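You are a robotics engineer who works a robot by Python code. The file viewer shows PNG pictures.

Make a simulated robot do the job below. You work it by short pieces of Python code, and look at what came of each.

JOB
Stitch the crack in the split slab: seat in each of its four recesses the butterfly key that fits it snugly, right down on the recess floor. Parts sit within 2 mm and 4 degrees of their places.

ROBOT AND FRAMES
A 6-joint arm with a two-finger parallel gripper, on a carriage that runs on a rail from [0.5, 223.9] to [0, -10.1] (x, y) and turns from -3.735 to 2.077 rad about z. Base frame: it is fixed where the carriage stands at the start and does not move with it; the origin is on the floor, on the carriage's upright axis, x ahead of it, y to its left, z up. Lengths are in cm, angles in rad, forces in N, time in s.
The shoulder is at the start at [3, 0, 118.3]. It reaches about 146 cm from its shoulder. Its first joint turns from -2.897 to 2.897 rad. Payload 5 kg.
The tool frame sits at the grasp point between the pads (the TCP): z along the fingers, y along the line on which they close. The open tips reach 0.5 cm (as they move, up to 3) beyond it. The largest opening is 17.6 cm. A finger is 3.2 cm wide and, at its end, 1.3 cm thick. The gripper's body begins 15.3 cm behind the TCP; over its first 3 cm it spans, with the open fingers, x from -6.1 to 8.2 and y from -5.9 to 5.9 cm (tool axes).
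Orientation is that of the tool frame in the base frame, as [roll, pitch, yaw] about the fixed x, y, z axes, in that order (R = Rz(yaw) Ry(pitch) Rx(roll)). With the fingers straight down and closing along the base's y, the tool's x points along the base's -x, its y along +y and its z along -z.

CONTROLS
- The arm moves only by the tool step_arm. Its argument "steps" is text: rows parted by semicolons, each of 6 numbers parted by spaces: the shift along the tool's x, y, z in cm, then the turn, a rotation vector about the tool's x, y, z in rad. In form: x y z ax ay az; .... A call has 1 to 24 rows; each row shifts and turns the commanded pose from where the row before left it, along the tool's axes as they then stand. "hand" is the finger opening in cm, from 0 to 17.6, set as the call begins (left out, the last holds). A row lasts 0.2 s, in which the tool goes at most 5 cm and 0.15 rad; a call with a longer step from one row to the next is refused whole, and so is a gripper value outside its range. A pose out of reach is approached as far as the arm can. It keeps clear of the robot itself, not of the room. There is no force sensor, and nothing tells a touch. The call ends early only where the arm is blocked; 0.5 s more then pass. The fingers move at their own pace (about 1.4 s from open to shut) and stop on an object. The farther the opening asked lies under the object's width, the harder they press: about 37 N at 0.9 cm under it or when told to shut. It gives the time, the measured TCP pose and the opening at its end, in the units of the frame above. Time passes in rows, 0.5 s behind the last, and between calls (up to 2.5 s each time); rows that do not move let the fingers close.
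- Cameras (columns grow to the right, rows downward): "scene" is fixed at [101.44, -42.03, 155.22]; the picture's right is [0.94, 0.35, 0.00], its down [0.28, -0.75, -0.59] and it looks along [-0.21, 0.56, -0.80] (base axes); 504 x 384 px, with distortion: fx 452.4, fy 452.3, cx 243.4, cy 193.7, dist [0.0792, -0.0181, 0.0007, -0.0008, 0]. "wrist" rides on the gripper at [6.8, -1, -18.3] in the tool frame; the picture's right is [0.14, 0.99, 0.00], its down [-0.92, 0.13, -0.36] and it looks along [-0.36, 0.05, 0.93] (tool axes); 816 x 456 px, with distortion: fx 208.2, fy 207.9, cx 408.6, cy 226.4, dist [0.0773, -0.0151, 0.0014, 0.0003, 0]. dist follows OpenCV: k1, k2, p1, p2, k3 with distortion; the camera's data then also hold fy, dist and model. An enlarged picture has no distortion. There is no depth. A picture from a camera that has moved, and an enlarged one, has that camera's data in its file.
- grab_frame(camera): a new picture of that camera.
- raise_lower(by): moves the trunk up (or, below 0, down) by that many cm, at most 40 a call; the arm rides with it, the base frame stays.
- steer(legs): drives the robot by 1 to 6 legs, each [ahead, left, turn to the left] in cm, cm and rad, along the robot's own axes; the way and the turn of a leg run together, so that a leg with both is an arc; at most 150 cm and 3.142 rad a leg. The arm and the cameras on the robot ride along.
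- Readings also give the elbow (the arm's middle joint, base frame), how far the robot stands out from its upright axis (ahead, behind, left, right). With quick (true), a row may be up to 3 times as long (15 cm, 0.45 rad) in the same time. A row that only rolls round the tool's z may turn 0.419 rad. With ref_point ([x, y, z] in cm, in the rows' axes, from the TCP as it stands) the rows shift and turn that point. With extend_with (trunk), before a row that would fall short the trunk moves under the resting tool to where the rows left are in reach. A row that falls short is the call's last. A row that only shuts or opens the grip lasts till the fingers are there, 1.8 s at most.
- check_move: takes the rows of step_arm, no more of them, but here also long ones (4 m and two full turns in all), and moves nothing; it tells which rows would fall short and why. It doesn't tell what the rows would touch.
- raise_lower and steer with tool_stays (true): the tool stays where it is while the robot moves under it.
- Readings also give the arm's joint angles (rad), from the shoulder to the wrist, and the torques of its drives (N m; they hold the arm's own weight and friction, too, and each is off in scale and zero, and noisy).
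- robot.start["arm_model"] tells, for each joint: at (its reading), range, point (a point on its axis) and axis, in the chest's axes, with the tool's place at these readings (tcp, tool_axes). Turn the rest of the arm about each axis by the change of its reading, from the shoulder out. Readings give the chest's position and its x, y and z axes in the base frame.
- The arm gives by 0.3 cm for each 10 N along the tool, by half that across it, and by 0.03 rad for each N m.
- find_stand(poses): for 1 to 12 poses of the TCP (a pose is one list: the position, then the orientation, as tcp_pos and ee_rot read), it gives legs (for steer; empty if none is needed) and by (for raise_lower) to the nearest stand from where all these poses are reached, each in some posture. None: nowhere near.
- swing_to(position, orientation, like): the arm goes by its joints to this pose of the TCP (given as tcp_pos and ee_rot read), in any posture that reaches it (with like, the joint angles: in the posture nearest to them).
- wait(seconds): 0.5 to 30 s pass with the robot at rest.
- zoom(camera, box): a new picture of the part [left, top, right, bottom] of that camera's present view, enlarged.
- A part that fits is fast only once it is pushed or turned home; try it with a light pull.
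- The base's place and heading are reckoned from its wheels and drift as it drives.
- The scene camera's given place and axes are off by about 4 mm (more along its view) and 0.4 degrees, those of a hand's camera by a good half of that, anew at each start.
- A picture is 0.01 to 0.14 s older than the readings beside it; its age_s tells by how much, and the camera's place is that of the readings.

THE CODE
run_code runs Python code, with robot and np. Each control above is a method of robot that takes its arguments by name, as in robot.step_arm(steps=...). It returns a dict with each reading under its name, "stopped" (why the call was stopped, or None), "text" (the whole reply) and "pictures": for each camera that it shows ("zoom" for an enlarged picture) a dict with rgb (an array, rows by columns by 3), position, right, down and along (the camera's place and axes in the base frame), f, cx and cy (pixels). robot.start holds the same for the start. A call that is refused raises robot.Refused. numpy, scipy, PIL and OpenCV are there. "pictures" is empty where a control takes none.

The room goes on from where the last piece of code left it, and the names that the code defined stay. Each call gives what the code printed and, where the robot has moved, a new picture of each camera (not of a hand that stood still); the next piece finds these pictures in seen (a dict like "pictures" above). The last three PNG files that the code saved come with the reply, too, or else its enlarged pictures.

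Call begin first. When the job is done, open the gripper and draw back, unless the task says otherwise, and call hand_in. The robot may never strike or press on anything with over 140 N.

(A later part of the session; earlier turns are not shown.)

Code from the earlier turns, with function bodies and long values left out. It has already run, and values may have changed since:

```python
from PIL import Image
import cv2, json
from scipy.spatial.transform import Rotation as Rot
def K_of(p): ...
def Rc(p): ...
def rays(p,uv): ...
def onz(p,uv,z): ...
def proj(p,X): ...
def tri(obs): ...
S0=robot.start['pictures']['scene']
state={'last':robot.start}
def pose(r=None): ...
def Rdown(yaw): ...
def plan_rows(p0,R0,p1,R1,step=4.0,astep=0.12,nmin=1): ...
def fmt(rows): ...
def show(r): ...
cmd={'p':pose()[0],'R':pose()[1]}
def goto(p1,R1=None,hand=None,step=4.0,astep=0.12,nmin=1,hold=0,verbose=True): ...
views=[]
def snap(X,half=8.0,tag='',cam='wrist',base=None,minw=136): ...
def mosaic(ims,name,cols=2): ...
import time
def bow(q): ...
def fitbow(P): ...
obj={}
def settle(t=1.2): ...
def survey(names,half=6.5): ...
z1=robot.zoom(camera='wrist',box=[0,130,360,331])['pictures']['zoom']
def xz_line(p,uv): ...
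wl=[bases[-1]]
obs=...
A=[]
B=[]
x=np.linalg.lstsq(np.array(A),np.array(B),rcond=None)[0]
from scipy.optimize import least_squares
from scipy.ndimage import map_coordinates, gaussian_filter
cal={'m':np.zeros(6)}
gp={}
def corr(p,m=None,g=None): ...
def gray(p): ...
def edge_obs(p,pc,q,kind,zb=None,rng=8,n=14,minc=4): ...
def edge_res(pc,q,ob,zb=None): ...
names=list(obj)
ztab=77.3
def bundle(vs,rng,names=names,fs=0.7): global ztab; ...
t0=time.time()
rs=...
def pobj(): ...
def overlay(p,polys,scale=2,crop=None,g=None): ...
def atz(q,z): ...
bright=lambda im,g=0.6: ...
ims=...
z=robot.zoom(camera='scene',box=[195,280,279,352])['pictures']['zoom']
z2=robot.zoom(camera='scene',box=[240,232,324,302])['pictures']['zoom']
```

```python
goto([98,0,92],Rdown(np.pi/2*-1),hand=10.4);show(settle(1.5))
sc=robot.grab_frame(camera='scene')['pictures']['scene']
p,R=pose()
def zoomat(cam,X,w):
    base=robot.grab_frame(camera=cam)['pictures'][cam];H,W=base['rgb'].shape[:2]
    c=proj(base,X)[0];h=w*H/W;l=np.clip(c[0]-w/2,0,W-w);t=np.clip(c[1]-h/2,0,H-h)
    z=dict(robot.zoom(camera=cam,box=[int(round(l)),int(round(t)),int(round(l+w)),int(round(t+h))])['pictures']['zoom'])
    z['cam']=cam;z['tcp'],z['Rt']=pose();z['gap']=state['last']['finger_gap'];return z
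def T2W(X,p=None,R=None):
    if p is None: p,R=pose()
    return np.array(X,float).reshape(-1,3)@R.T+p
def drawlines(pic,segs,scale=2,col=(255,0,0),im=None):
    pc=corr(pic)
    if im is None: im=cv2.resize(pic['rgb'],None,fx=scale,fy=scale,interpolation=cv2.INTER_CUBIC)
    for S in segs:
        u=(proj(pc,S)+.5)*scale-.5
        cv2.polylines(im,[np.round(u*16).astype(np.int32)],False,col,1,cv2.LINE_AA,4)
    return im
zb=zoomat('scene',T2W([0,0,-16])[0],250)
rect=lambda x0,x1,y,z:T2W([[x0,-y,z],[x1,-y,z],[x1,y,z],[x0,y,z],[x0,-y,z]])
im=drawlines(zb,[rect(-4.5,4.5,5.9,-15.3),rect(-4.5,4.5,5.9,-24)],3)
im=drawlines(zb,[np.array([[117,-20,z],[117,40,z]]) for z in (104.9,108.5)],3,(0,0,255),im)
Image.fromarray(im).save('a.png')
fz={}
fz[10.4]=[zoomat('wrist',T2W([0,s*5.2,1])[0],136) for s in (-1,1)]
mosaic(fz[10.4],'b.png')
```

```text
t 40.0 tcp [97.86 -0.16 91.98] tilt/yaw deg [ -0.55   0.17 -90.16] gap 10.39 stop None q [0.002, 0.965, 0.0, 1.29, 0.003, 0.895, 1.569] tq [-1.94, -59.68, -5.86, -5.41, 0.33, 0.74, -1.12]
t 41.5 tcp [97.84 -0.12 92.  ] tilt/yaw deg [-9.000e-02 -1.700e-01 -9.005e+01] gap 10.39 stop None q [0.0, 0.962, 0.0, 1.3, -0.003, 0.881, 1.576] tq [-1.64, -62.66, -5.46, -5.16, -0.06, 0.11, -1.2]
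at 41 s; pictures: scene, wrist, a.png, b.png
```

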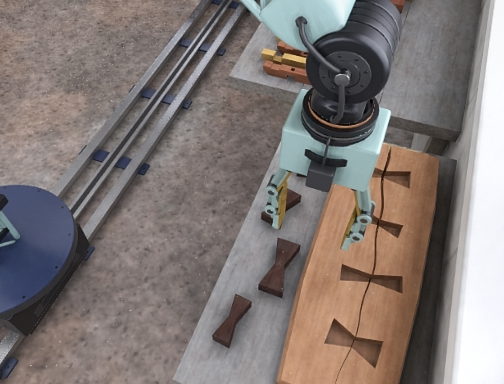

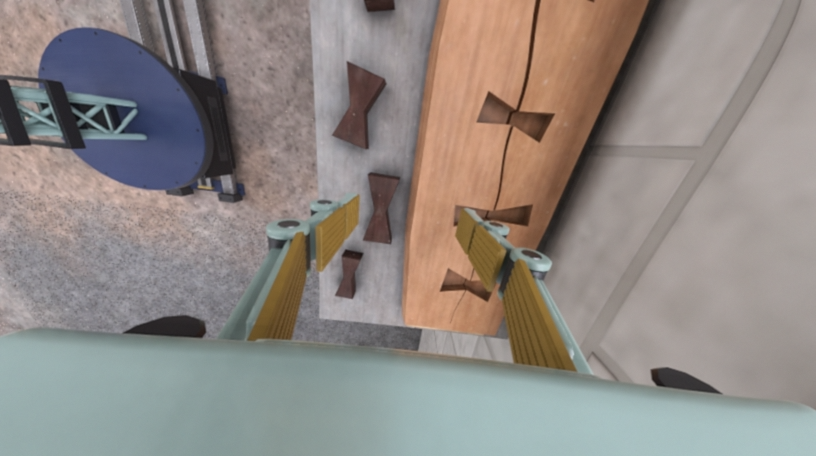

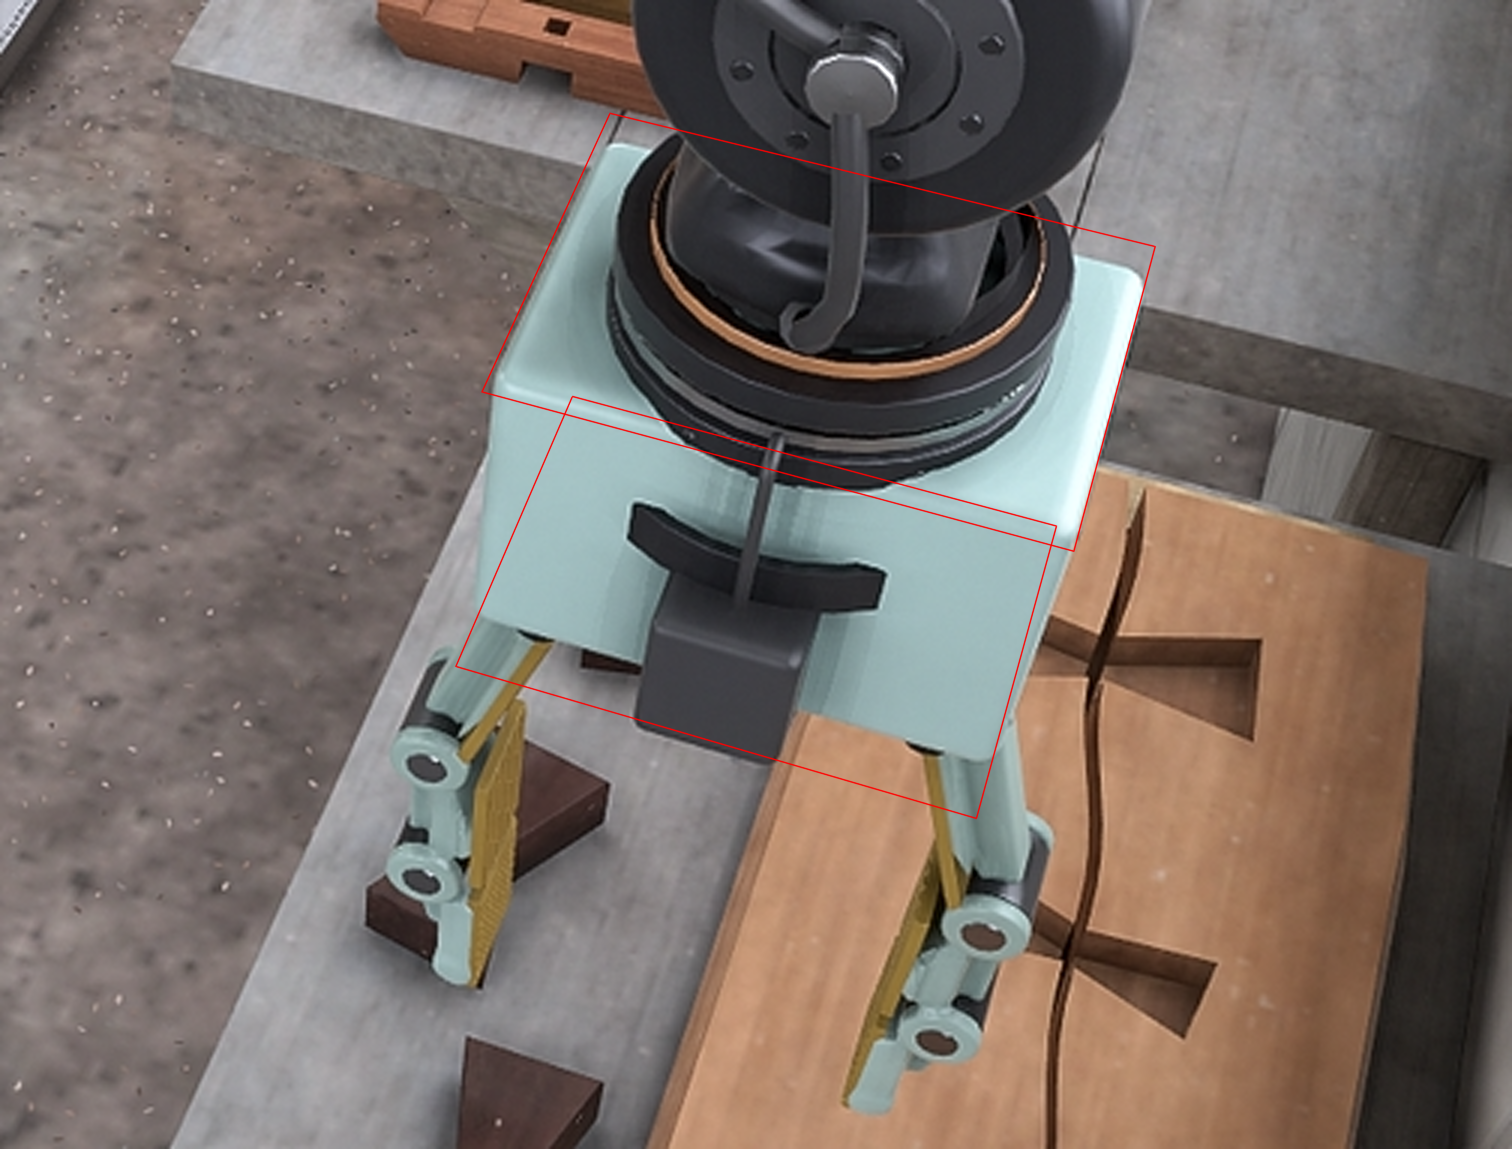

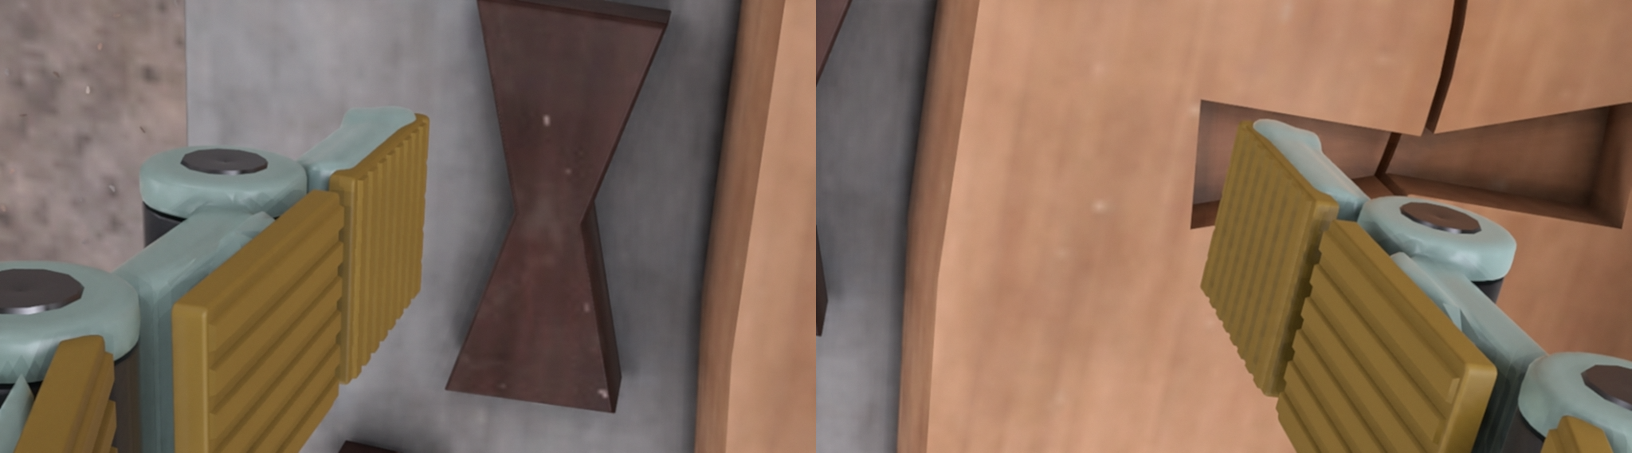

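```python
def toolcam(pic):
    pc=corr(pic);p,R=pic['tcp'],pic['Rt'];q=dict(pc)
    q['position']=R.T@(pc['position']-p)
    for k in ('right','down','along'): q[k]=R.T@pc[k]
    return q
def onplane(q,uv,ax,val):
    r=rays(q,uv);o=q['position'];return o+r*((val-o[ax])/r[:,ax])[:,None]
tc=toolcam(fz[10.4][0]);print(tc['position'],tc['right'],tc['down'],tc['along'])
print(onplane(toolcam(fz[10.4][0]),[(429,118),(421,290),(354,180),(352,378)],1,-5.195))
print(onplane(toolcam(fz[10.4][1]),[(424,127),(385,287),(501,205),(452,393)],1,5.195))
ims=[]
for g in (13.0,8.2):
    goto(cmd['p'],hand=g,hold=4,verbose=False);show(settle(1))
    fz[g]=[zoomat('wrist',T2W([0,s*g/2,1])[0],136) for s in (-1,1)];ims+=fz[g]
for g in (2.0,0.0):
    goto(cmd['p'],hand=g,hold=4,verbose=False);show(settle(1))
    fz[g]=[zoomat('wrist',T2W([0,0,1])[0],136)];ims+=fz[g]
mosaic(ims,'b.png')
A=[];B=[]
for p_,uv in obs:
    o,s=xz_line(corr(p_),uv);s=s.mean();n=np.hypot(1,s);A.append([1/n,-s/n]);B.append((o[0]-s*o[1])/n)
x=np.linalg.lstsq(np.array(A),np.array(B),rcond=None)[0];print(x,np.array(A)@x-B)
im=drawlines(dict(S0,cam='scene'),[np.array([[117,y,z] for y in range(-30,60,5)]) for z in (104.9,108.5)],3,(0,0,255))
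Image.fromarray(im[:,1100:]).save('a.png')
```

```text
[  6.87399072  -0.90612979 -18.39560373] [0.1338081  0.99100236 0.00311701] [-0.92307146  0.12577913 -0.36348135] [-0.36060293  0.04575953  0.93159626]
[[ 1.59369501 -5.195       2.22542426]
 [-1.54948277 -5.195       2.28510153]
 [ 1.78907286 -5.195      -2.34738282]
 [-1.23192687 -5.195      -2.14912316]]
[[ 1.52689678  5.195       2.09404136]
 [-1.53385025  5.195       2.165205  ]
 [ 1.71716847  5.195      -2.28805041]
 [-1.22661655  5.195      -2.3277914 ]]
t 44.0 tcp [97.84 -0.12 92.01] tilt/yaw deg [-9.000e-02 -1.700e-01 -9.005e+01] gap 13.03 stop None q [0.0, 0.962, 0.0, 1.3, -0.003, 0.881, 1.576] tq [-1.67, -62.52, -5.84, -5.24, -0.04, -0.03, -1.1]
t 46.8 tcp [97.84 -0.12 92.  ] tilt/yaw deg [-9.000e-02 -1.700e-01 -9.005e+01] gap 8.14 stop None q [0.0, 0.962, 0.0, 1.3, -0.003, 0.881, 1.576] tq [-1.92, -62.67, -4.0, -5.18, -0.22, 0.14, -0.98]
t 49.6 tcp [97.84 -0.12 92.  ] tilt/yaw deg [-9.000e-02 -1.700e-01 -9.005e+01] gap 2.0 stop None q [0.0, 0.962, 0.0, 1.3, -0.003, 0.881, 1.576] tq [-1.28, -63.43, -6.39, -5.28, 0.15, 0.03, -1.18]
t 52.2 tcp [97.84 -0.12 92.01] tilt/yaw deg [-9.000e-02 -1.700e-01 -9.005e+01] gap 0.0 stop None q [0.0, 0.962, 0.0, 1.3, -0.003, 0.881, 1.576] tq [-2.34, -62.45, -5.79, -4.97, -0.04, 0.09, -1.23]
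[117.03610084 104.84082268] [-0.04926007 -0.01910943 -0.06402266  0.04487219  0.08669922]
at 52 s; pictures: scene, wrist, b.png, a.png
```

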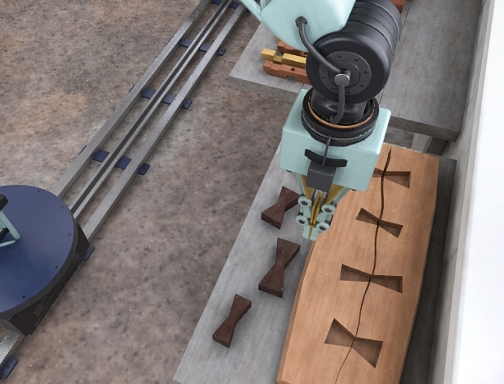

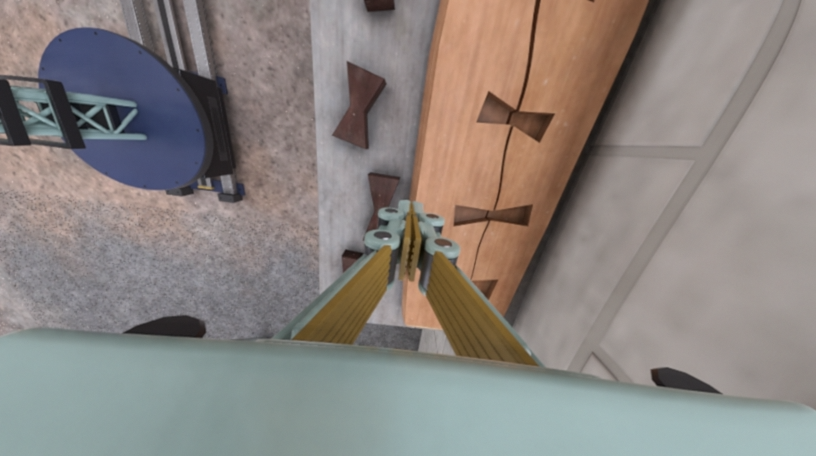

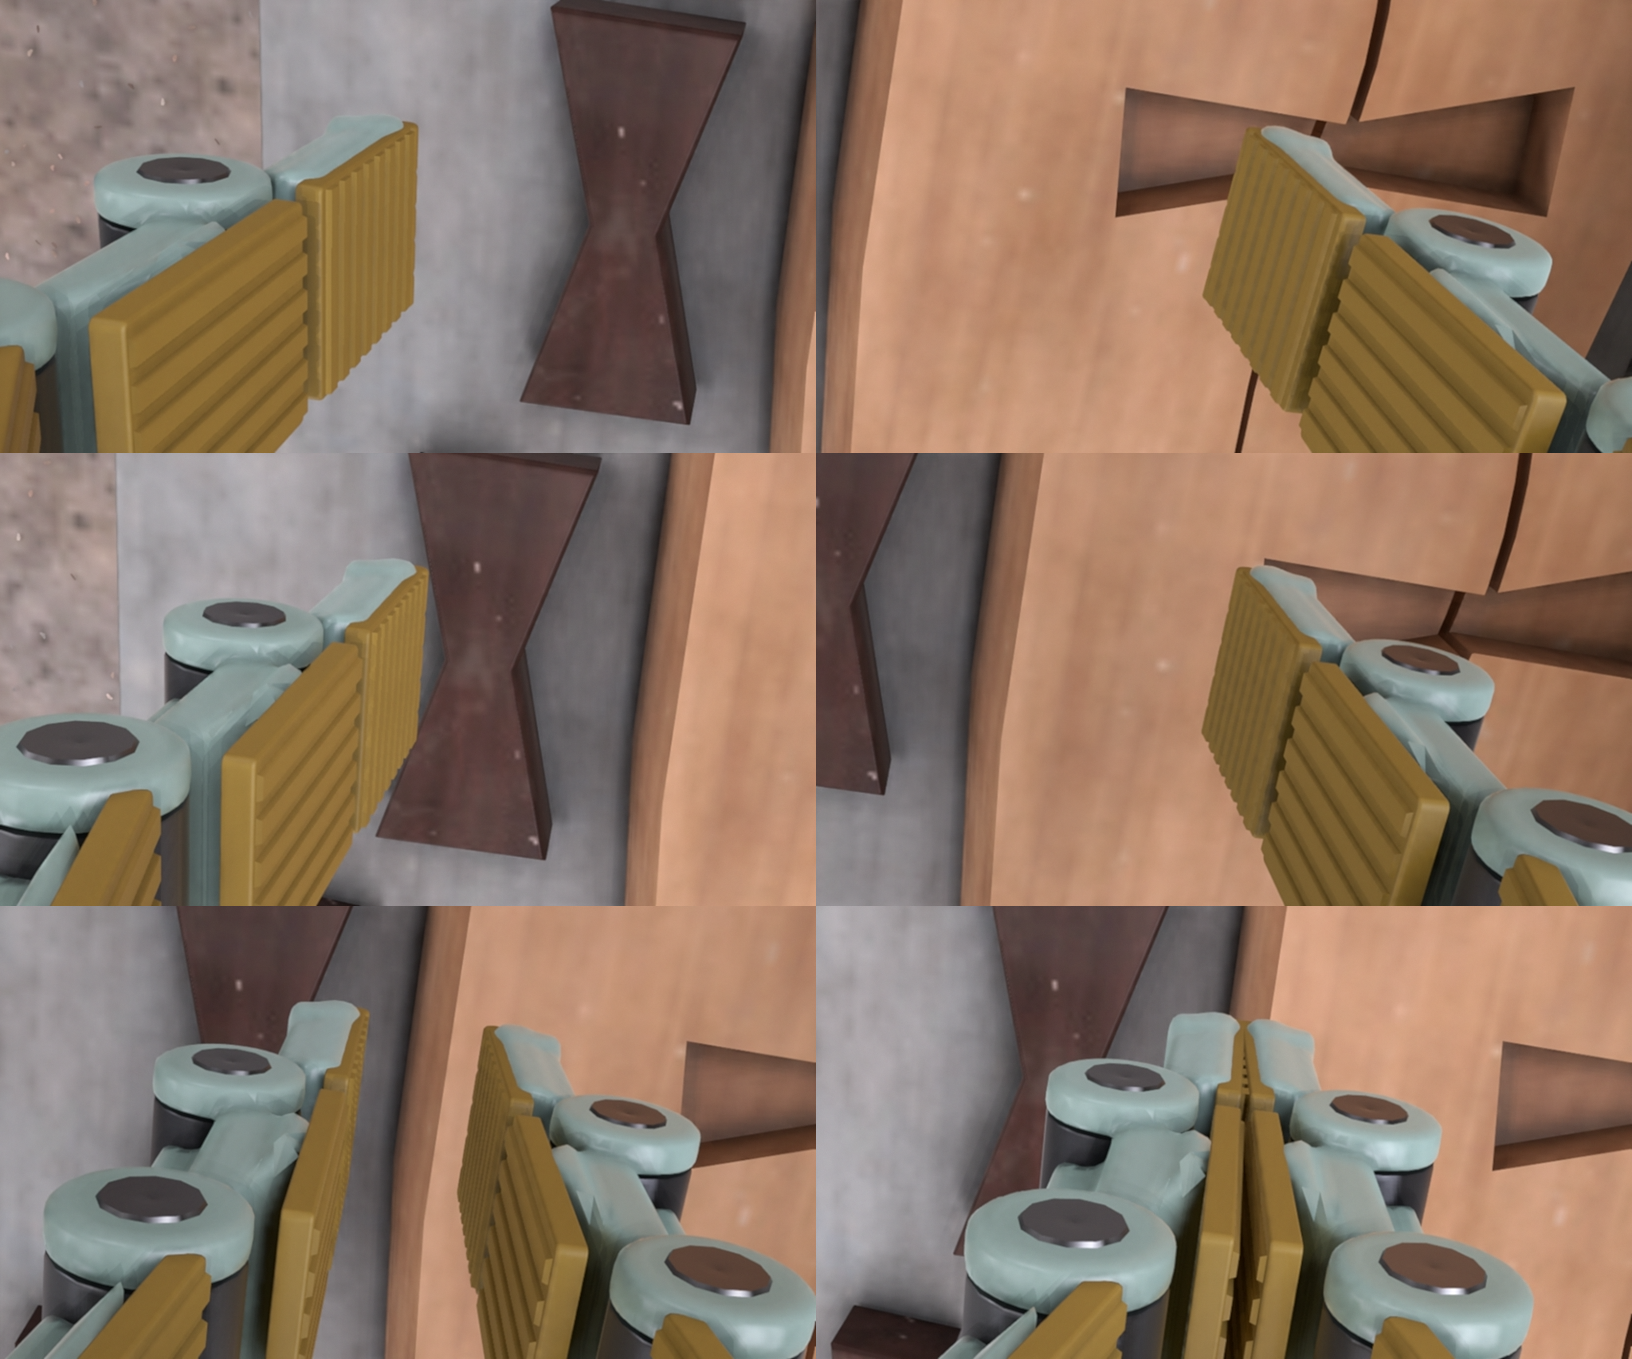

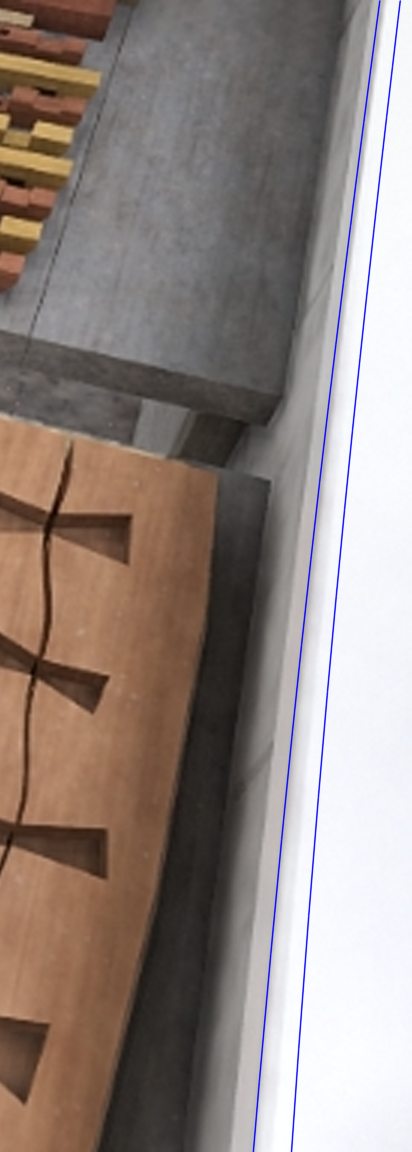

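```python
print(onplane(toolcam(fz[13.0][0]),[(418,127),(413,303)],1,-13.03/2),onplane(toolcam(fz[13.0][1]),[(1246-816,132),(1203-816,296)],1,13.03/2))
print(onplane(toolcam(fz[8.2][0]),[(428,572-453),(417,740-453)],1,-8.14/2),onplane(toolcam(fz[8.2][1]),[(1237-816,571-453),(1202-816,733-453)],1,8.14/2))
print(onplane(toolcam(fz[2.0][0]),[(369,1014-906),(485,1030-906)],0,1.55),onplane(toolcam(fz[0.0][0]),[(1243-816,1022-906)],0,1.55))
goto([84,10,105],Rdown(0),hand=13,verbose=False);settle()
sv=[]
for k in names:
    z=zoomat('scene',obj[k][:3],84);z['tag']=k;sv.append(z)
_corr_w=corr
cal['s']=np.zeros(6)
def corr(p,m=None,g=None):
    if p.get('cam','wrist')=='scene':
        q=_corr_w(dict(p,cam='wrist'),cal['s'] if m is None else m);q['cam']='scene';return q
    return _corr_w(p,m,g)
for rng,fs in [(30,8),(15,3),(5,.7)]:
    O=[edge_obs(v,corr(v),obj[v['tag']],v['tag'][0],ztab,rng) for v in sv]
    def f(m):
        r=np.concatenate([edge_res(corr(v,m),obj[v['tag']],ob,ztab) for v,ob in zip(sv,O)])
        return np.r_[np.sign(r)*fs*np.sqrt(np.log1p((r/fs)**2)),m/[.4,.4,.6,.007,.007,.007]]
    s=least_squares(f,cal['s'],x_scale='jac');cal['s']=s.x;print(np.round(s.x[:3],2),np.round(np.degrees(s.x[3:]),2),np.median(np.abs(s.fun)))
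z=zoomat('scene',[116,0,105],100)
im=drawlines(z,[np.array([[x_,y,104.85] for y in range(-30,60,5)]) for x_ in (116,117)],2,(0,0,255))
Image.fromarray(im).save('a.png')
```

```text
[[ 1.55809926 -6.515       1.82111672]
 [-1.55592636 -6.515       1.78433298]] [[ 1.51245495  6.515       1.74920573]
 [-1.57346184  6.515       1.74792522]]
[[ 1.58777667 -4.07        2.38751835]
 [-1.53479934 -4.07        2.49721027]] [[ 1.56875627  4.07        2.35527617]
 [-1.51214694  4.07        2.36756685]]
[[ 1.55       -0.99348029  2.50776034]
 [ 1.55        1.02640207  2.46419489]] [[1.55       0.01525953 2.49612159]]
[0.08 0.35 0.59] [ 0.17 -0.04  0.01] 0.16286884913022778
[0.09 0.35 0.58] [ 0.17 -0.05  0.01] 0.1615090048123714
[0.09 0.36 0.59] [ 0.18 -0.05  0.01] 0.15086424917221852
at 57 s; pictures: scene, wrist, a.png
```

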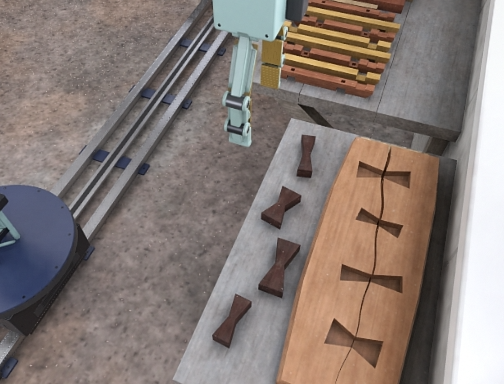

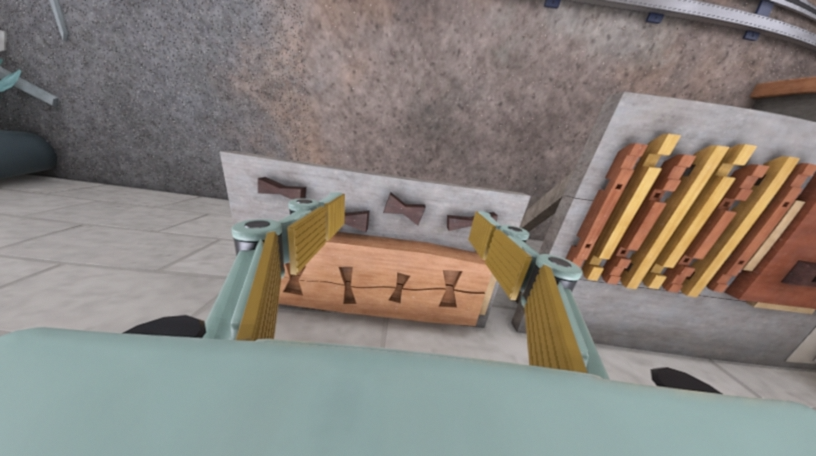

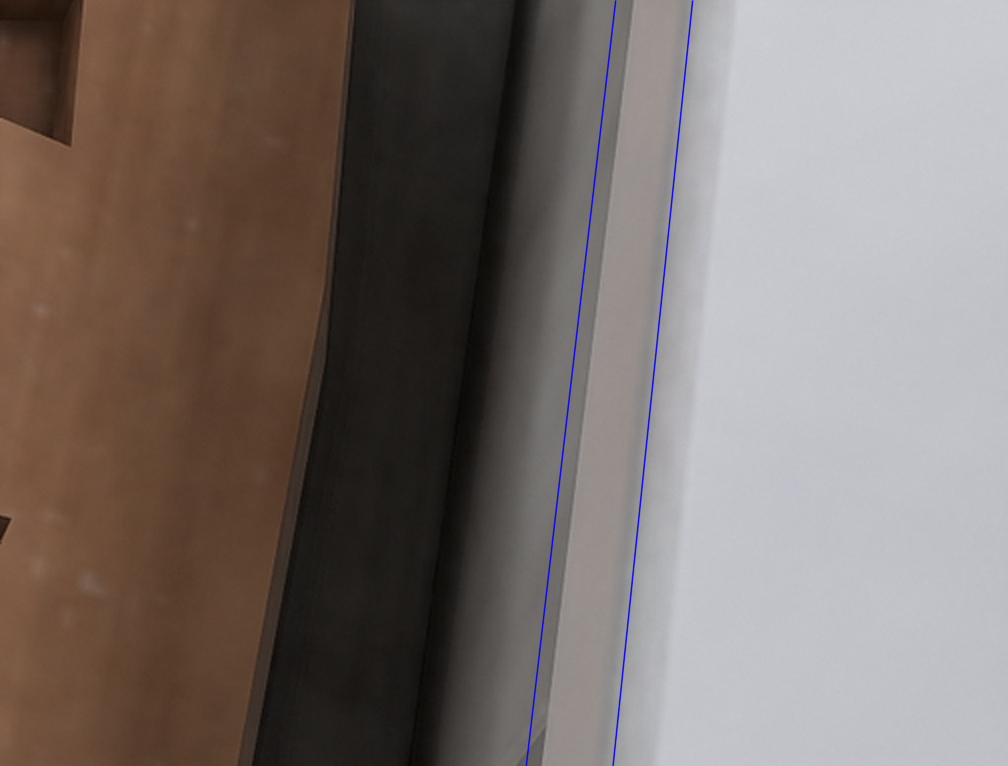

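```python
LEAN=np.radians(4)
def Rlean(yaw,lean=None):
    lean=LEAN if lean is None else lean
    return Rot.from_euler('z',yaw).as_matrix()@Rot.from_euler('y',-lean).as_matrix()@np.diag([-1.,1,-1])
TIP=2.5
def tcp_for_tip(tip,R): return np.array(tip,float)-R[:,2]*TIP
k=obj['K1'];R=Rlean(k[3])
goto(tcp_for_tip([k[0],k[1],92],R),R,hand=5.0,verbose=False)
goto(tcp_for_tip([k[0],k[1],84],R),R,step=2,verbose=False);show(settle());print(cmd['p'])
z=zoomat('wrist',k[:3]+[0,-2,0],136);z2=zoomat('wrist',k[:3],230)
Image.fromarray(bright(cv2.resize(z['rgb'],None,fx=2,fy=2,interpolation=cv2.INTER_CUBIC))).save('a.png')
z3=zoomat('scene',k[:3]+[0,0,3],100)
mosaic([z2,z3],'b.png')
```

```text
t 62.4 tcp [93.79 -3.15 86.35] tilt/yaw deg [ 3.000e-02 -3.900e+00  8.901e+01] gap 5.02 stop None q [0.059, 0.967, 0.0, 1.438, 0.101, 0.744, -1.688] tq [-1.38, -61.32, -6.97, -3.78, 0.29, -0.01, -1.31]
[93.86744969 -3.16688725 86.49391013]
at 62 s; pictures: scene, wrist, a.png, b.png
```

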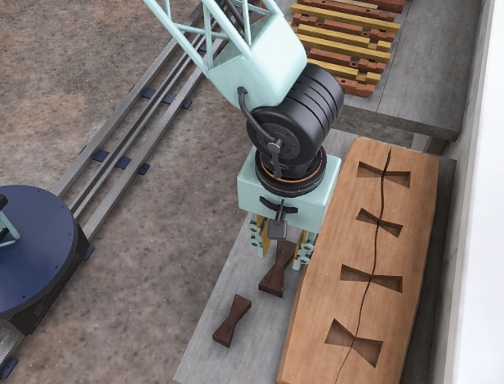

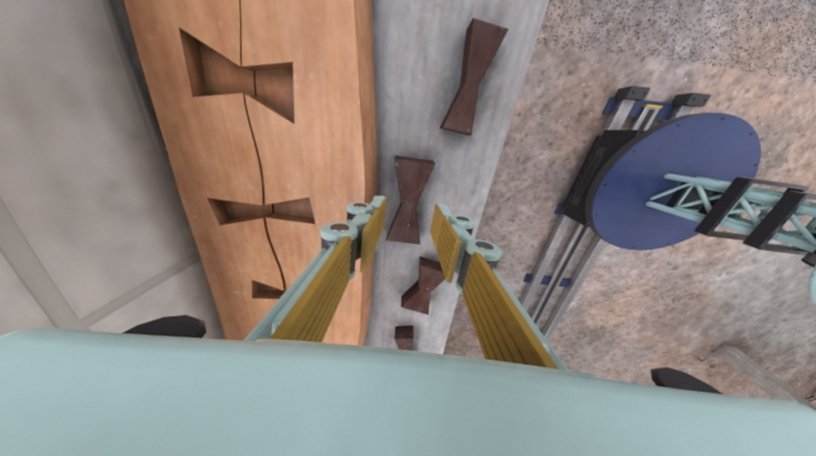

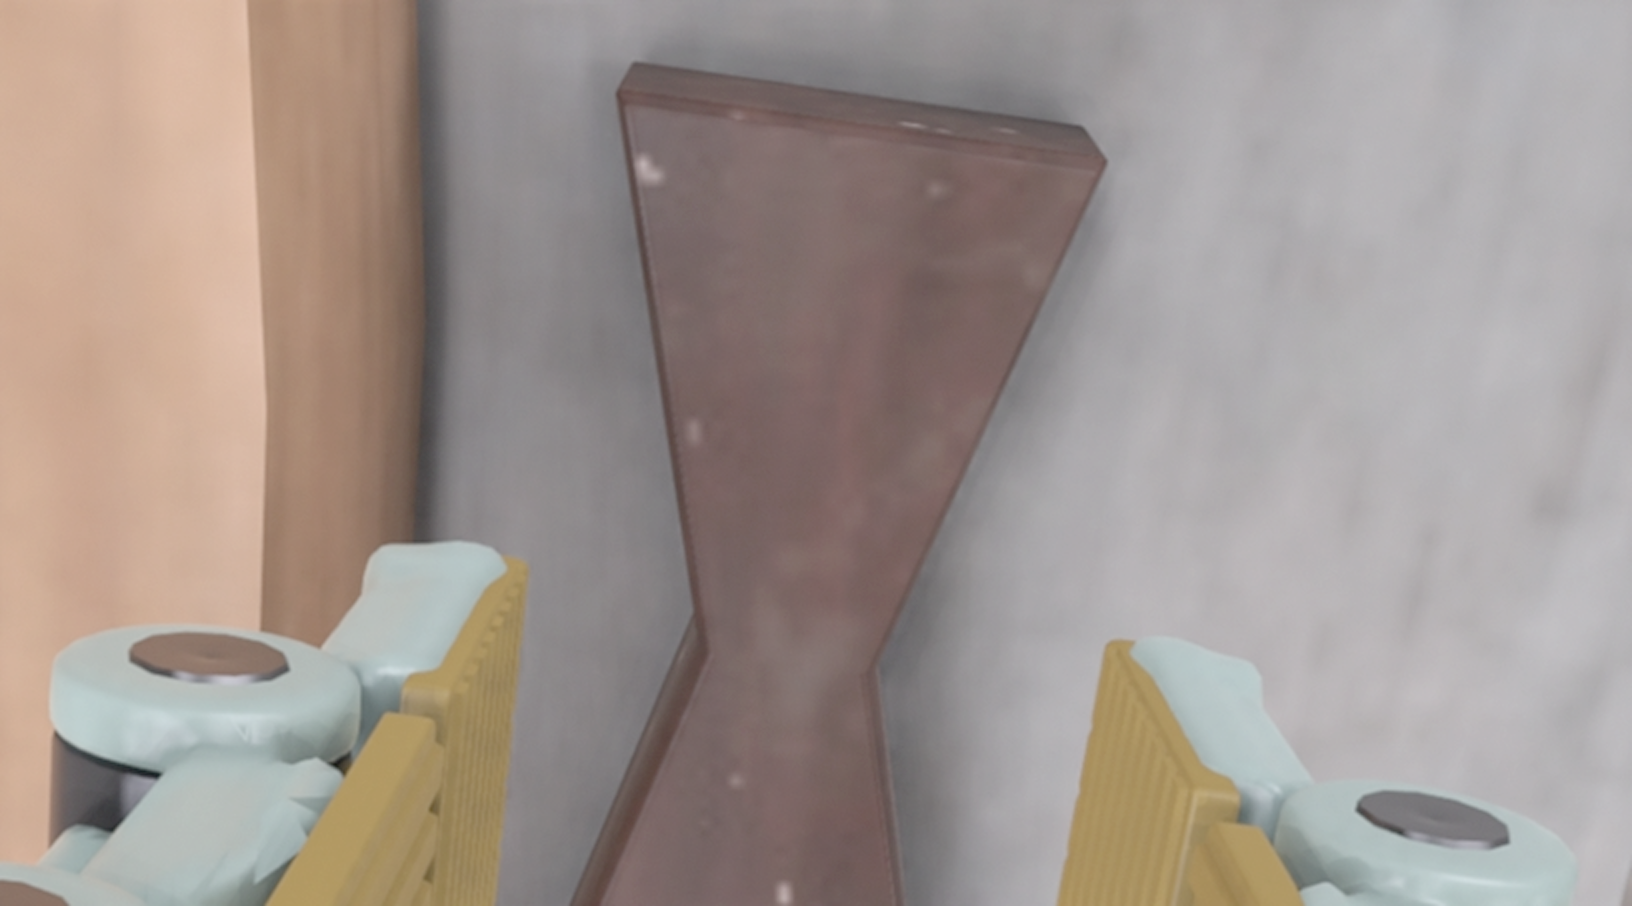

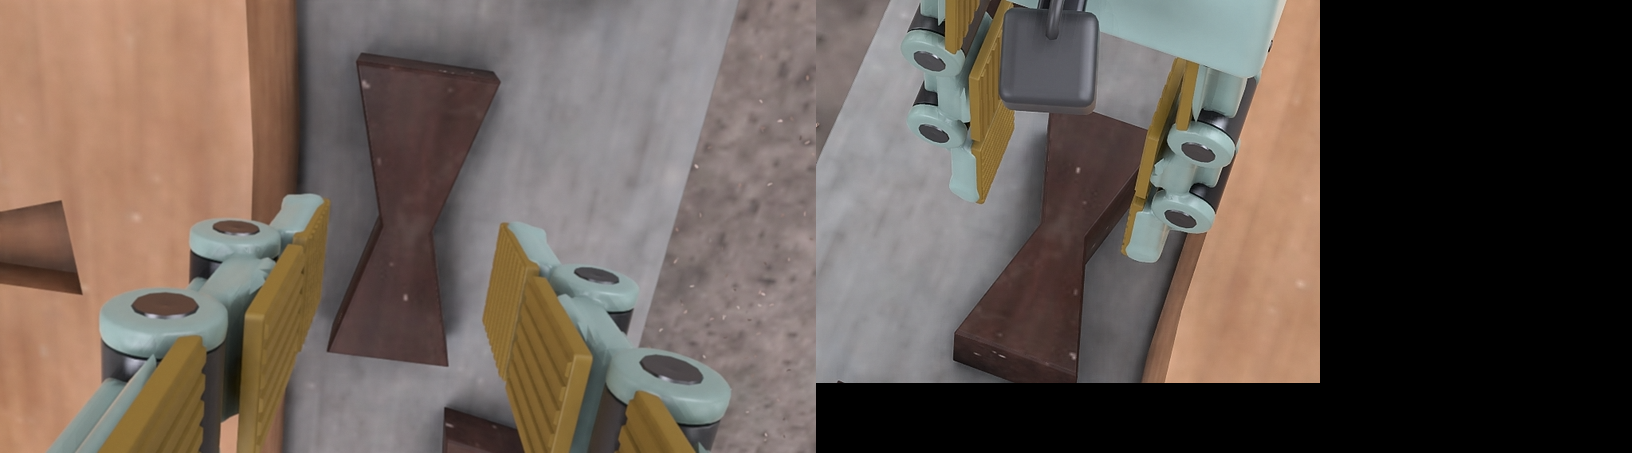

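```python
def fitline_edge(pic,pc,A,B,rng=14,n=40,sign=0):
    G=gray(pic);H,W=G.shape;out=[]
    ua,ub=proj(pc,[A,A+(B-A)*1e-2]);
    for s in np.linspace(0,1,n):
        X=A+s*(B-A)
        if (X-pc['position'])@pc['along']<1: continue
        u,u2=proj(pc,[X,X+(B-A)*1e-3]);t=(u2-u)/np.linalg.norm(u2-u);nn=np.array([t[1],-t[0]])
        if not(rng+4<u[0]<W-rng-4 and rng+4<u[1]<H-rng-4): continue
        ds=np.arange(-rng,rng+.01,0.25);pts=u[None,None]+ds[:,None,None]*nn+np.arange(-5,6)[None,:,None]*t
        pr=map_coordinates(G,[pts[...,1],pts[...,0]],order=1).mean(1);g=pr[4:]-pr[:-4];g=np.abs(g) if sign==0 else g*sign
        j=np.argmax(g);out.append(u+ds[2:-2][j]*nn)
    return np.array(out)
A_=[];B_=[]
for i in (0,2,3,8,10,15,16,23,26,27,30,31,34,35):
    v=views[i];pc=corr(v,g=gp[v['grp']]);e=fitline_edge(v,pc,np.array([84.0,-25,78.2]),np.array([84.0,35,78.2]),rng=22,n=120)
    if len(e)<4: continue
    P=onz(pc,e,78.2);print(i,np.round(pc['position'],1),len(e),np.round(np.median(P[:,0]),3),np.round(np.median(P[:,1]),1),np.round(np.median(np.abs(P[:,0]-np.median(P[:,0]))),3))
# key in the tool frame from the present picture
def fit_obj(pics,q0,kind,h=2.21,rngs=((14,3),(6,1),(4,.6)),free=(0,1,2,3),pcf=corr):
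    q=q0.copy()
    for rng,fs in rngs:
        pcs=[pcf(v) for v in pics]
        O=[edge_obs(v,pc,q,kind,q[2]-h,rng,n=20) for v,pc in zip(pics,pcs)]
        def f(x):
            qq=q.copy();qq[list(free)]=x
            r=np.concatenate([edge_res(pc,qq,ob,qq[2]-h) for pc,ob in zip(pcs,O)])
            return np.sign(r)*fs*np.sqrt(np.log1p((r/fs)**2))
        s=least_squares(f,q[list(free)],x_scale='jac');q[list(free)]=s.x
    return q,len(s.fun),np.median(np.abs(s.fun))
print(fit_obj([z,z2],obj['K1'],'K'),obj['K1'])
```

```text
0 [ 83.1   4.2 120.3] 50 83.839 -12.6 0.027
2 [ 83.1   4.2 120.3] 48 83.929 12.1 0.017
3 [ 83.1   4.2 120.3] 24 83.961 29.2 0.031
8 [ 85.2  -7.9 113.3] 30 83.854 -11.1 0.013
10 [ 85.2  -7.9 113.3] 19 83.951 15.8 0.007
15 [ 85.2  18.  113.3] 24 83.956 15.6 0.007
16 [ 85.2  18.  113.3] 5 84.035 34.0 0.0
23 [100.9   9.1 113.3] 29 84.106 25.9 0.015
26 [100.8 -14.8 113.3] 27 83.926 -15.9 0.017
27 [100.8 -14.8 113.3] 25 83.985 -2.8 0.015
30 [ 99.   -1.1 113.2] 27 83.908 -17.5 0.041
31 [ 99.   -1.1 113.2] 27 83.982 -4.8 0.017
34 [ 99.1  24.7 113.3] 26 84.125 8.6 0.089
35 [ 99.1  24.7 113.3] 28 84.078 24.2 0.02
(array([93.97552827, -2.97768782, 80.44134845,  1.55199401, 10.38587259,
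        4.59376024,  1.79312719]), 209, np.float64(0.15496330118209325)) [93.87066447 -2.9925257  80.46473423  1.552361   10.38587259  4.59376024
  1.79312719]
at 62 s; pictures: none, as the robot has not moved
```

```python
def tip_now():
    p,R=pose();return p+R[:,2]*TIP
def key_rel(kn,verbose=True):
    k=obj[kn];z=zoomat('wrist',k[:3],200)
    q,n,e=fit_obj([z],k,'K');t=tip_now();p,R=pose();yaw=np.arctan2(-R[1,0],-R[0,0])
    d=q[:3]-t;dy=(q[3]-yaw+np.pi/2)%np.pi-np.pi/2
    if verbose: print('key-tip',np.round(d,3),'dyaw deg',round(np.degrees(dy),2),n,round(e,2))
    return d,dy,z
d,dy,_=key_rel('K1')
goto(cmd['p']+[d[0],d[1],-3.0],step=1.0,verbose=False);show(settle());print(cmd['p'])
d,dy,_=key_rel('K1')
goto(cmd['p']+[d[0],d[1],d[2]-1.05],step=0.5,verbose=False);show(settle());print(cmd['p'])
d,dy,z=key_rel('K1')
mosaic([z,zoomat('scene',k[:3],84)],'b.png')
```

```text
key-tip [ 1.880e-01  1.000e-03 -3.405e+00] dyaw deg -0.11 120 0.14
t 64.9 tcp [93.84 -3.15 83.54] tilt/yaw deg [ 3.000e-02 -3.900e+00  8.901e+01] gap 5.02 stop None q [0.059, 1.002, 0.0, 1.433, 0.105, 0.714, -1.693] tq [-1.25, -62.76, -5.12, -2.69, -0.06, 0.29, -1.18]
[94.05537796 -3.16614452 83.49391013]
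key-tip [-0.001  0.031 -0.623] dyaw deg -0.14 119 0.2
t 67.3 tcp [93.92 -3.14 81.88] tilt/yaw deg [-3.000e-02 -3.950e+00  8.901e+01] gap 5.02 stop None q [0.059, 1.019, 0.0, 1.433, 0.106, 0.696, -1.695] tq [-1.04, -61.53, -5.07, -3.68, 0.16, -0.74, -1.15]
[94.05404526 -3.13468698 81.82075195]
key-tip [0.022 0.028 1.157] dyaw deg -0.13 103 0.32
at 67 s; pictures: scene, wrist, b.png
```

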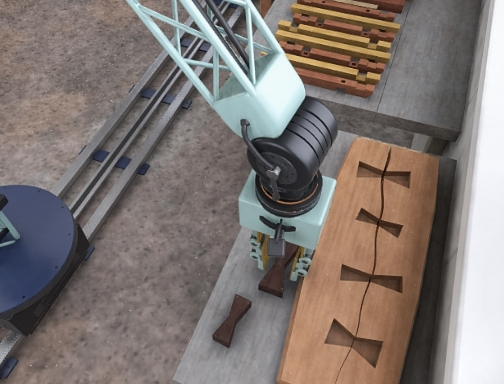

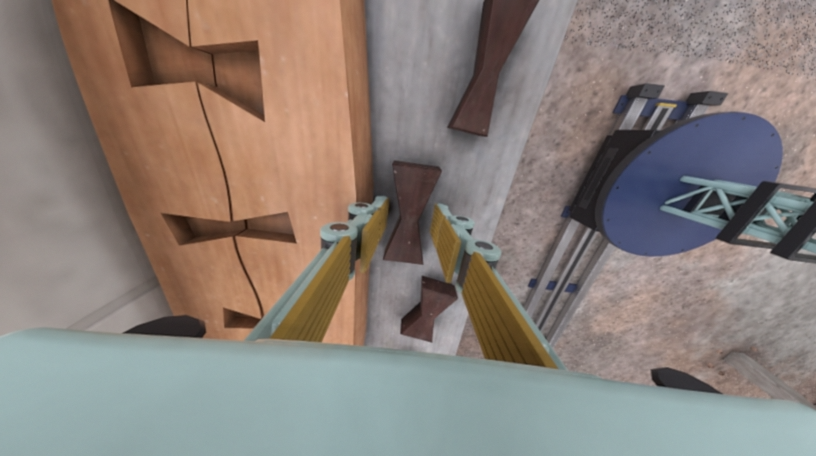

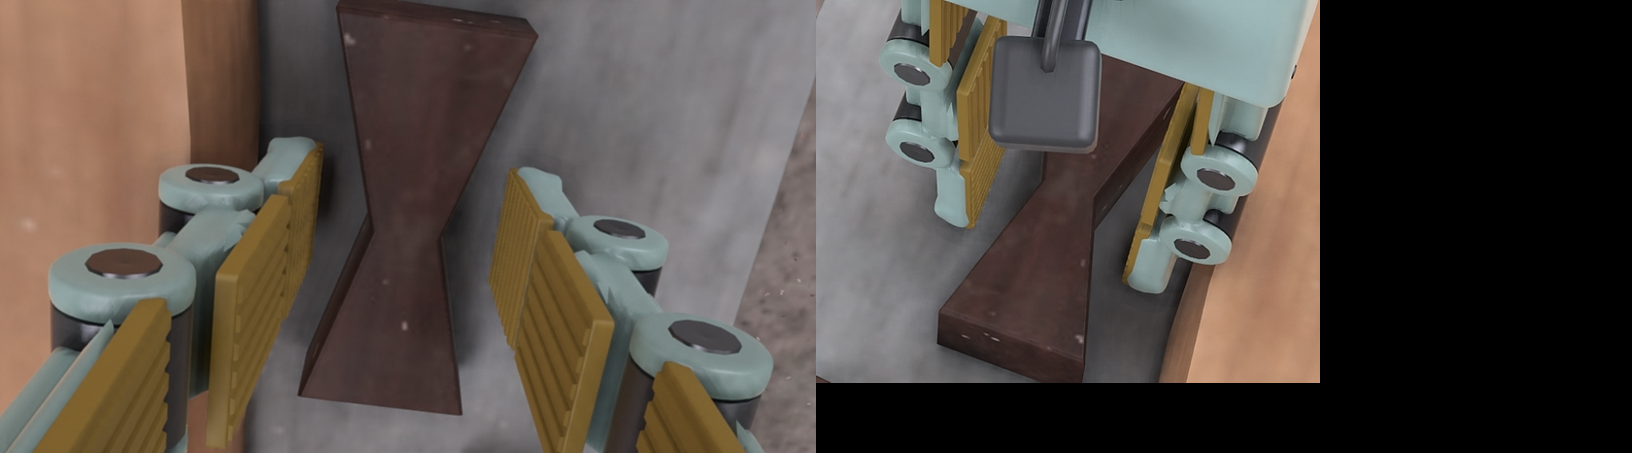

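```python
goto(cmd['p'],hand=1.5,hold=6,verbose=False);show(settle(0.8))
za=zoomat('wrist',tip_now(),180)
goto(cmd['p']+[0,0,3],step=0.7,verbose=False);show(settle())
zb=zoomat('wrist',tip_now(),180)
mosaic([bright(za['rgb']),bright(zb['rgb']),zoomat('scene',tip_now(),84)],'b.png')
```

```text
t 70.0 tcp [93.98 -3.06 81.79] tilt/yaw deg [-3.000e-02 -3.950e+00  8.901e+01] gap 2.64 stop None q [0.059, 1.019, 0.0, 1.433, 0.106, 0.695, -1.696] tq [-0.88, -62.51, -5.9, -3.32, 0.07, 0.06, -1.08]
t 72.7 tcp [93.97 -3.11 84.68] tilt/yaw deg [-3.000e-02 -3.950e+00  8.901e+01] gap 2.64 stop None q [0.059, 0.988, 0.0, 1.433, 0.103, 0.728, -1.689] tq [-0.86, -63.13, -4.58, -2.94, 0.14, -0.02, -1.15]
at 73 s; pictures: scene, wrist, b.png
```

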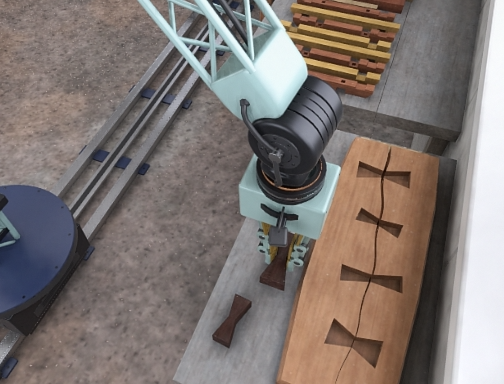

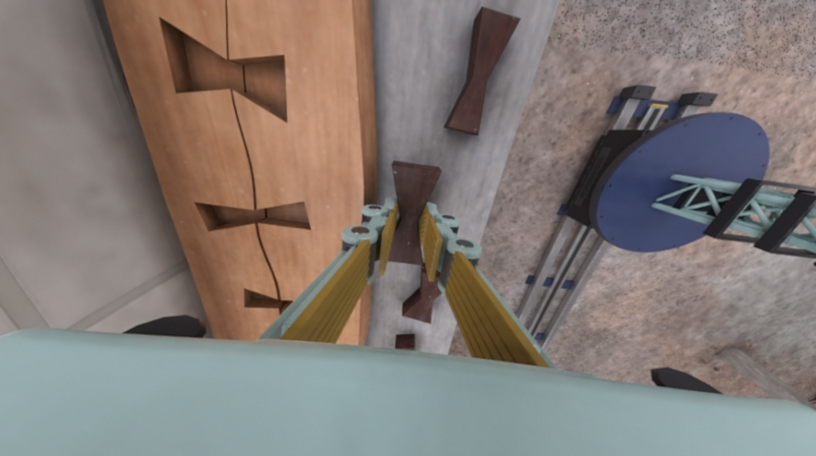

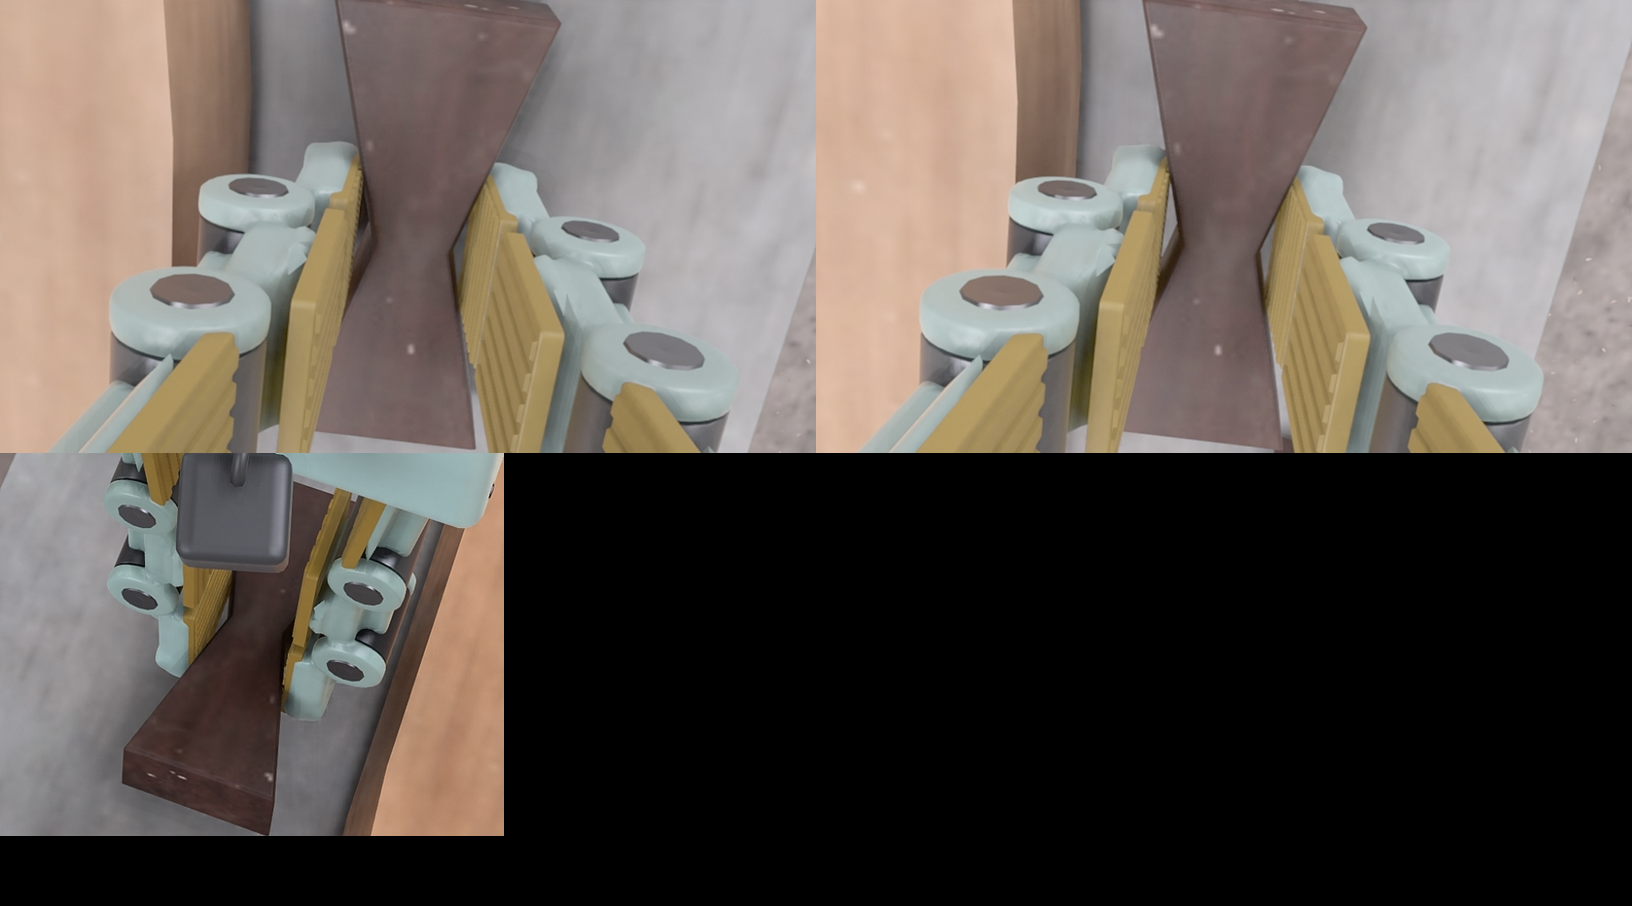

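```python
HK=2.215
def cam_in(pc,R,t):
    q=dict(pc);q['position']=R.T@(pc['position']-t)
    for k_ in ('right','down','along'): q[k_]=R.T@pc[k_]
    return q
def rob(r,fs): return np.sign(r)*fs*np.sqrt(np.log1p((r/fs)**2))
def colour_ok(p,e,kind,pc,q,i):
    H,W=p['rgb'].shape[:2];x,y=int(round(e[0])),int(round(e[1]))
    c=p['rgb'][max(y-4,0):y+5,max(x-4,0):x+5].reshape(-1,3).astype(float)
    yel=(c[:,1]>0.72*c[:,0])&(c[:,2]<0.6*c[:,1]);mint=(c[:,1]>c[:,0]+6)
    return yel.mean()<0.05 and mint.mean()<0.05
def inhand(kn,pics,init,prior=(.3,.3,.3,.03,.03,.03),rngs=((12,3),(6,1),(3,.5))):
    q=np.r_[0,0,0,0,obj[kn][4:]];R0,t0=init;x=np.zeros(6)
    tcs=[toolcam(v) for v in pics]
    def cams(x):
        R=R0@Rot.from_rotvec(x[3:]).as_matrix();t=t0+R0@x[:3];return [cam_in(c,R,t) for c in tcs],R,t
    for rng,fs in rngs:
        O=[[o for o in edge_obs(v,c,q,'K',-HK,rng,n=24,minc=10) if colour_ok(v,o[2],'K',c,q,o[0])] for v,c in zip(pics,cams(x)[0])]
        def f(x): return np.r_[rob(np.concatenate([edge_res(c,q,ob,-HK) for c,ob in zip(cams(x)[0],O)]),fs),x/np.array(prior)]
        s=least_squares(f,x,x_scale='jac');x=s.x
    _,R,t=cams(x);sd=np.sqrt(np.diag(np.linalg.inv(s.jac.T@s.jac)))
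    print('inhand d',np.round(x[:3],3),np.round(np.degrees(x[3:]),2),'n',len(s.fun),'med',round(np.median(np.abs(s.fun)),2),'sd',np.round(sd[:3],3),np.round(np.degrees(sd[3:]),2))
    return (R,t),O
def marks(p,ob,col=(0,255,0),im=None):
    im=p['rgb'].copy() if im is None else im
    for o in ob: cv2.circle(im,tuple(np.round(o[2]*16).astype(int)),20,col,-1,cv2.LINE_AA,4)
    return im
def nominal_hold(d=(0,0,1.15)):
    R=Rlean(0);return (R.T,np.array([0,0,TIP])+R.T@np.array(d))
def keypics(hold,kn):
    L=obj[kn][4]
    return [zoomat('wrist',T2W(hold[1]+hold[0]@np.array([s*L*.27,0,-.5]))[0],136) for s in (-1,1)]
hold=nominal_hold((0.03,-0.02,1.157))
R=Rlean(obj['K1'][3]);goto(tcp_for_tip([93.9,-3,88],R),R,step=1.5,verbose=False)
r3=obj['R3'];R=Rlean(r3[3])
goto(tcp_for_tip([102,r3[1]-6,88],R),R,step=2.5,astep=0.1,verbose=False);show(settle())
pics=keypics(hold,'K1')
hold,O=inhand('K1',pics,hold)
mosaic([marks(p_,o) for p_,o in zip(pics,O)],'b.png')
```

```text
t 78.5 tcp [101.73  17.1   90.41] tilt/yaw deg [ 0.09 -3.9   4.67] gap 2.64 stop None q [-0.173, 1.021, 0.0, 1.197, -0.007, 0.857, 0.098] tq [-1.98, -64.43, -5.55, -5.49, -0.15, -0.33, -1.3]
inhand d [-0.053  0.039  0.043] [-0.15 -0.28 -0.32] n 114 med 0.06 sd [0.005 0.005 0.012] [0.19 0.12 0.06]
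at 78 s; pictures: scene, wrist, b.png
```

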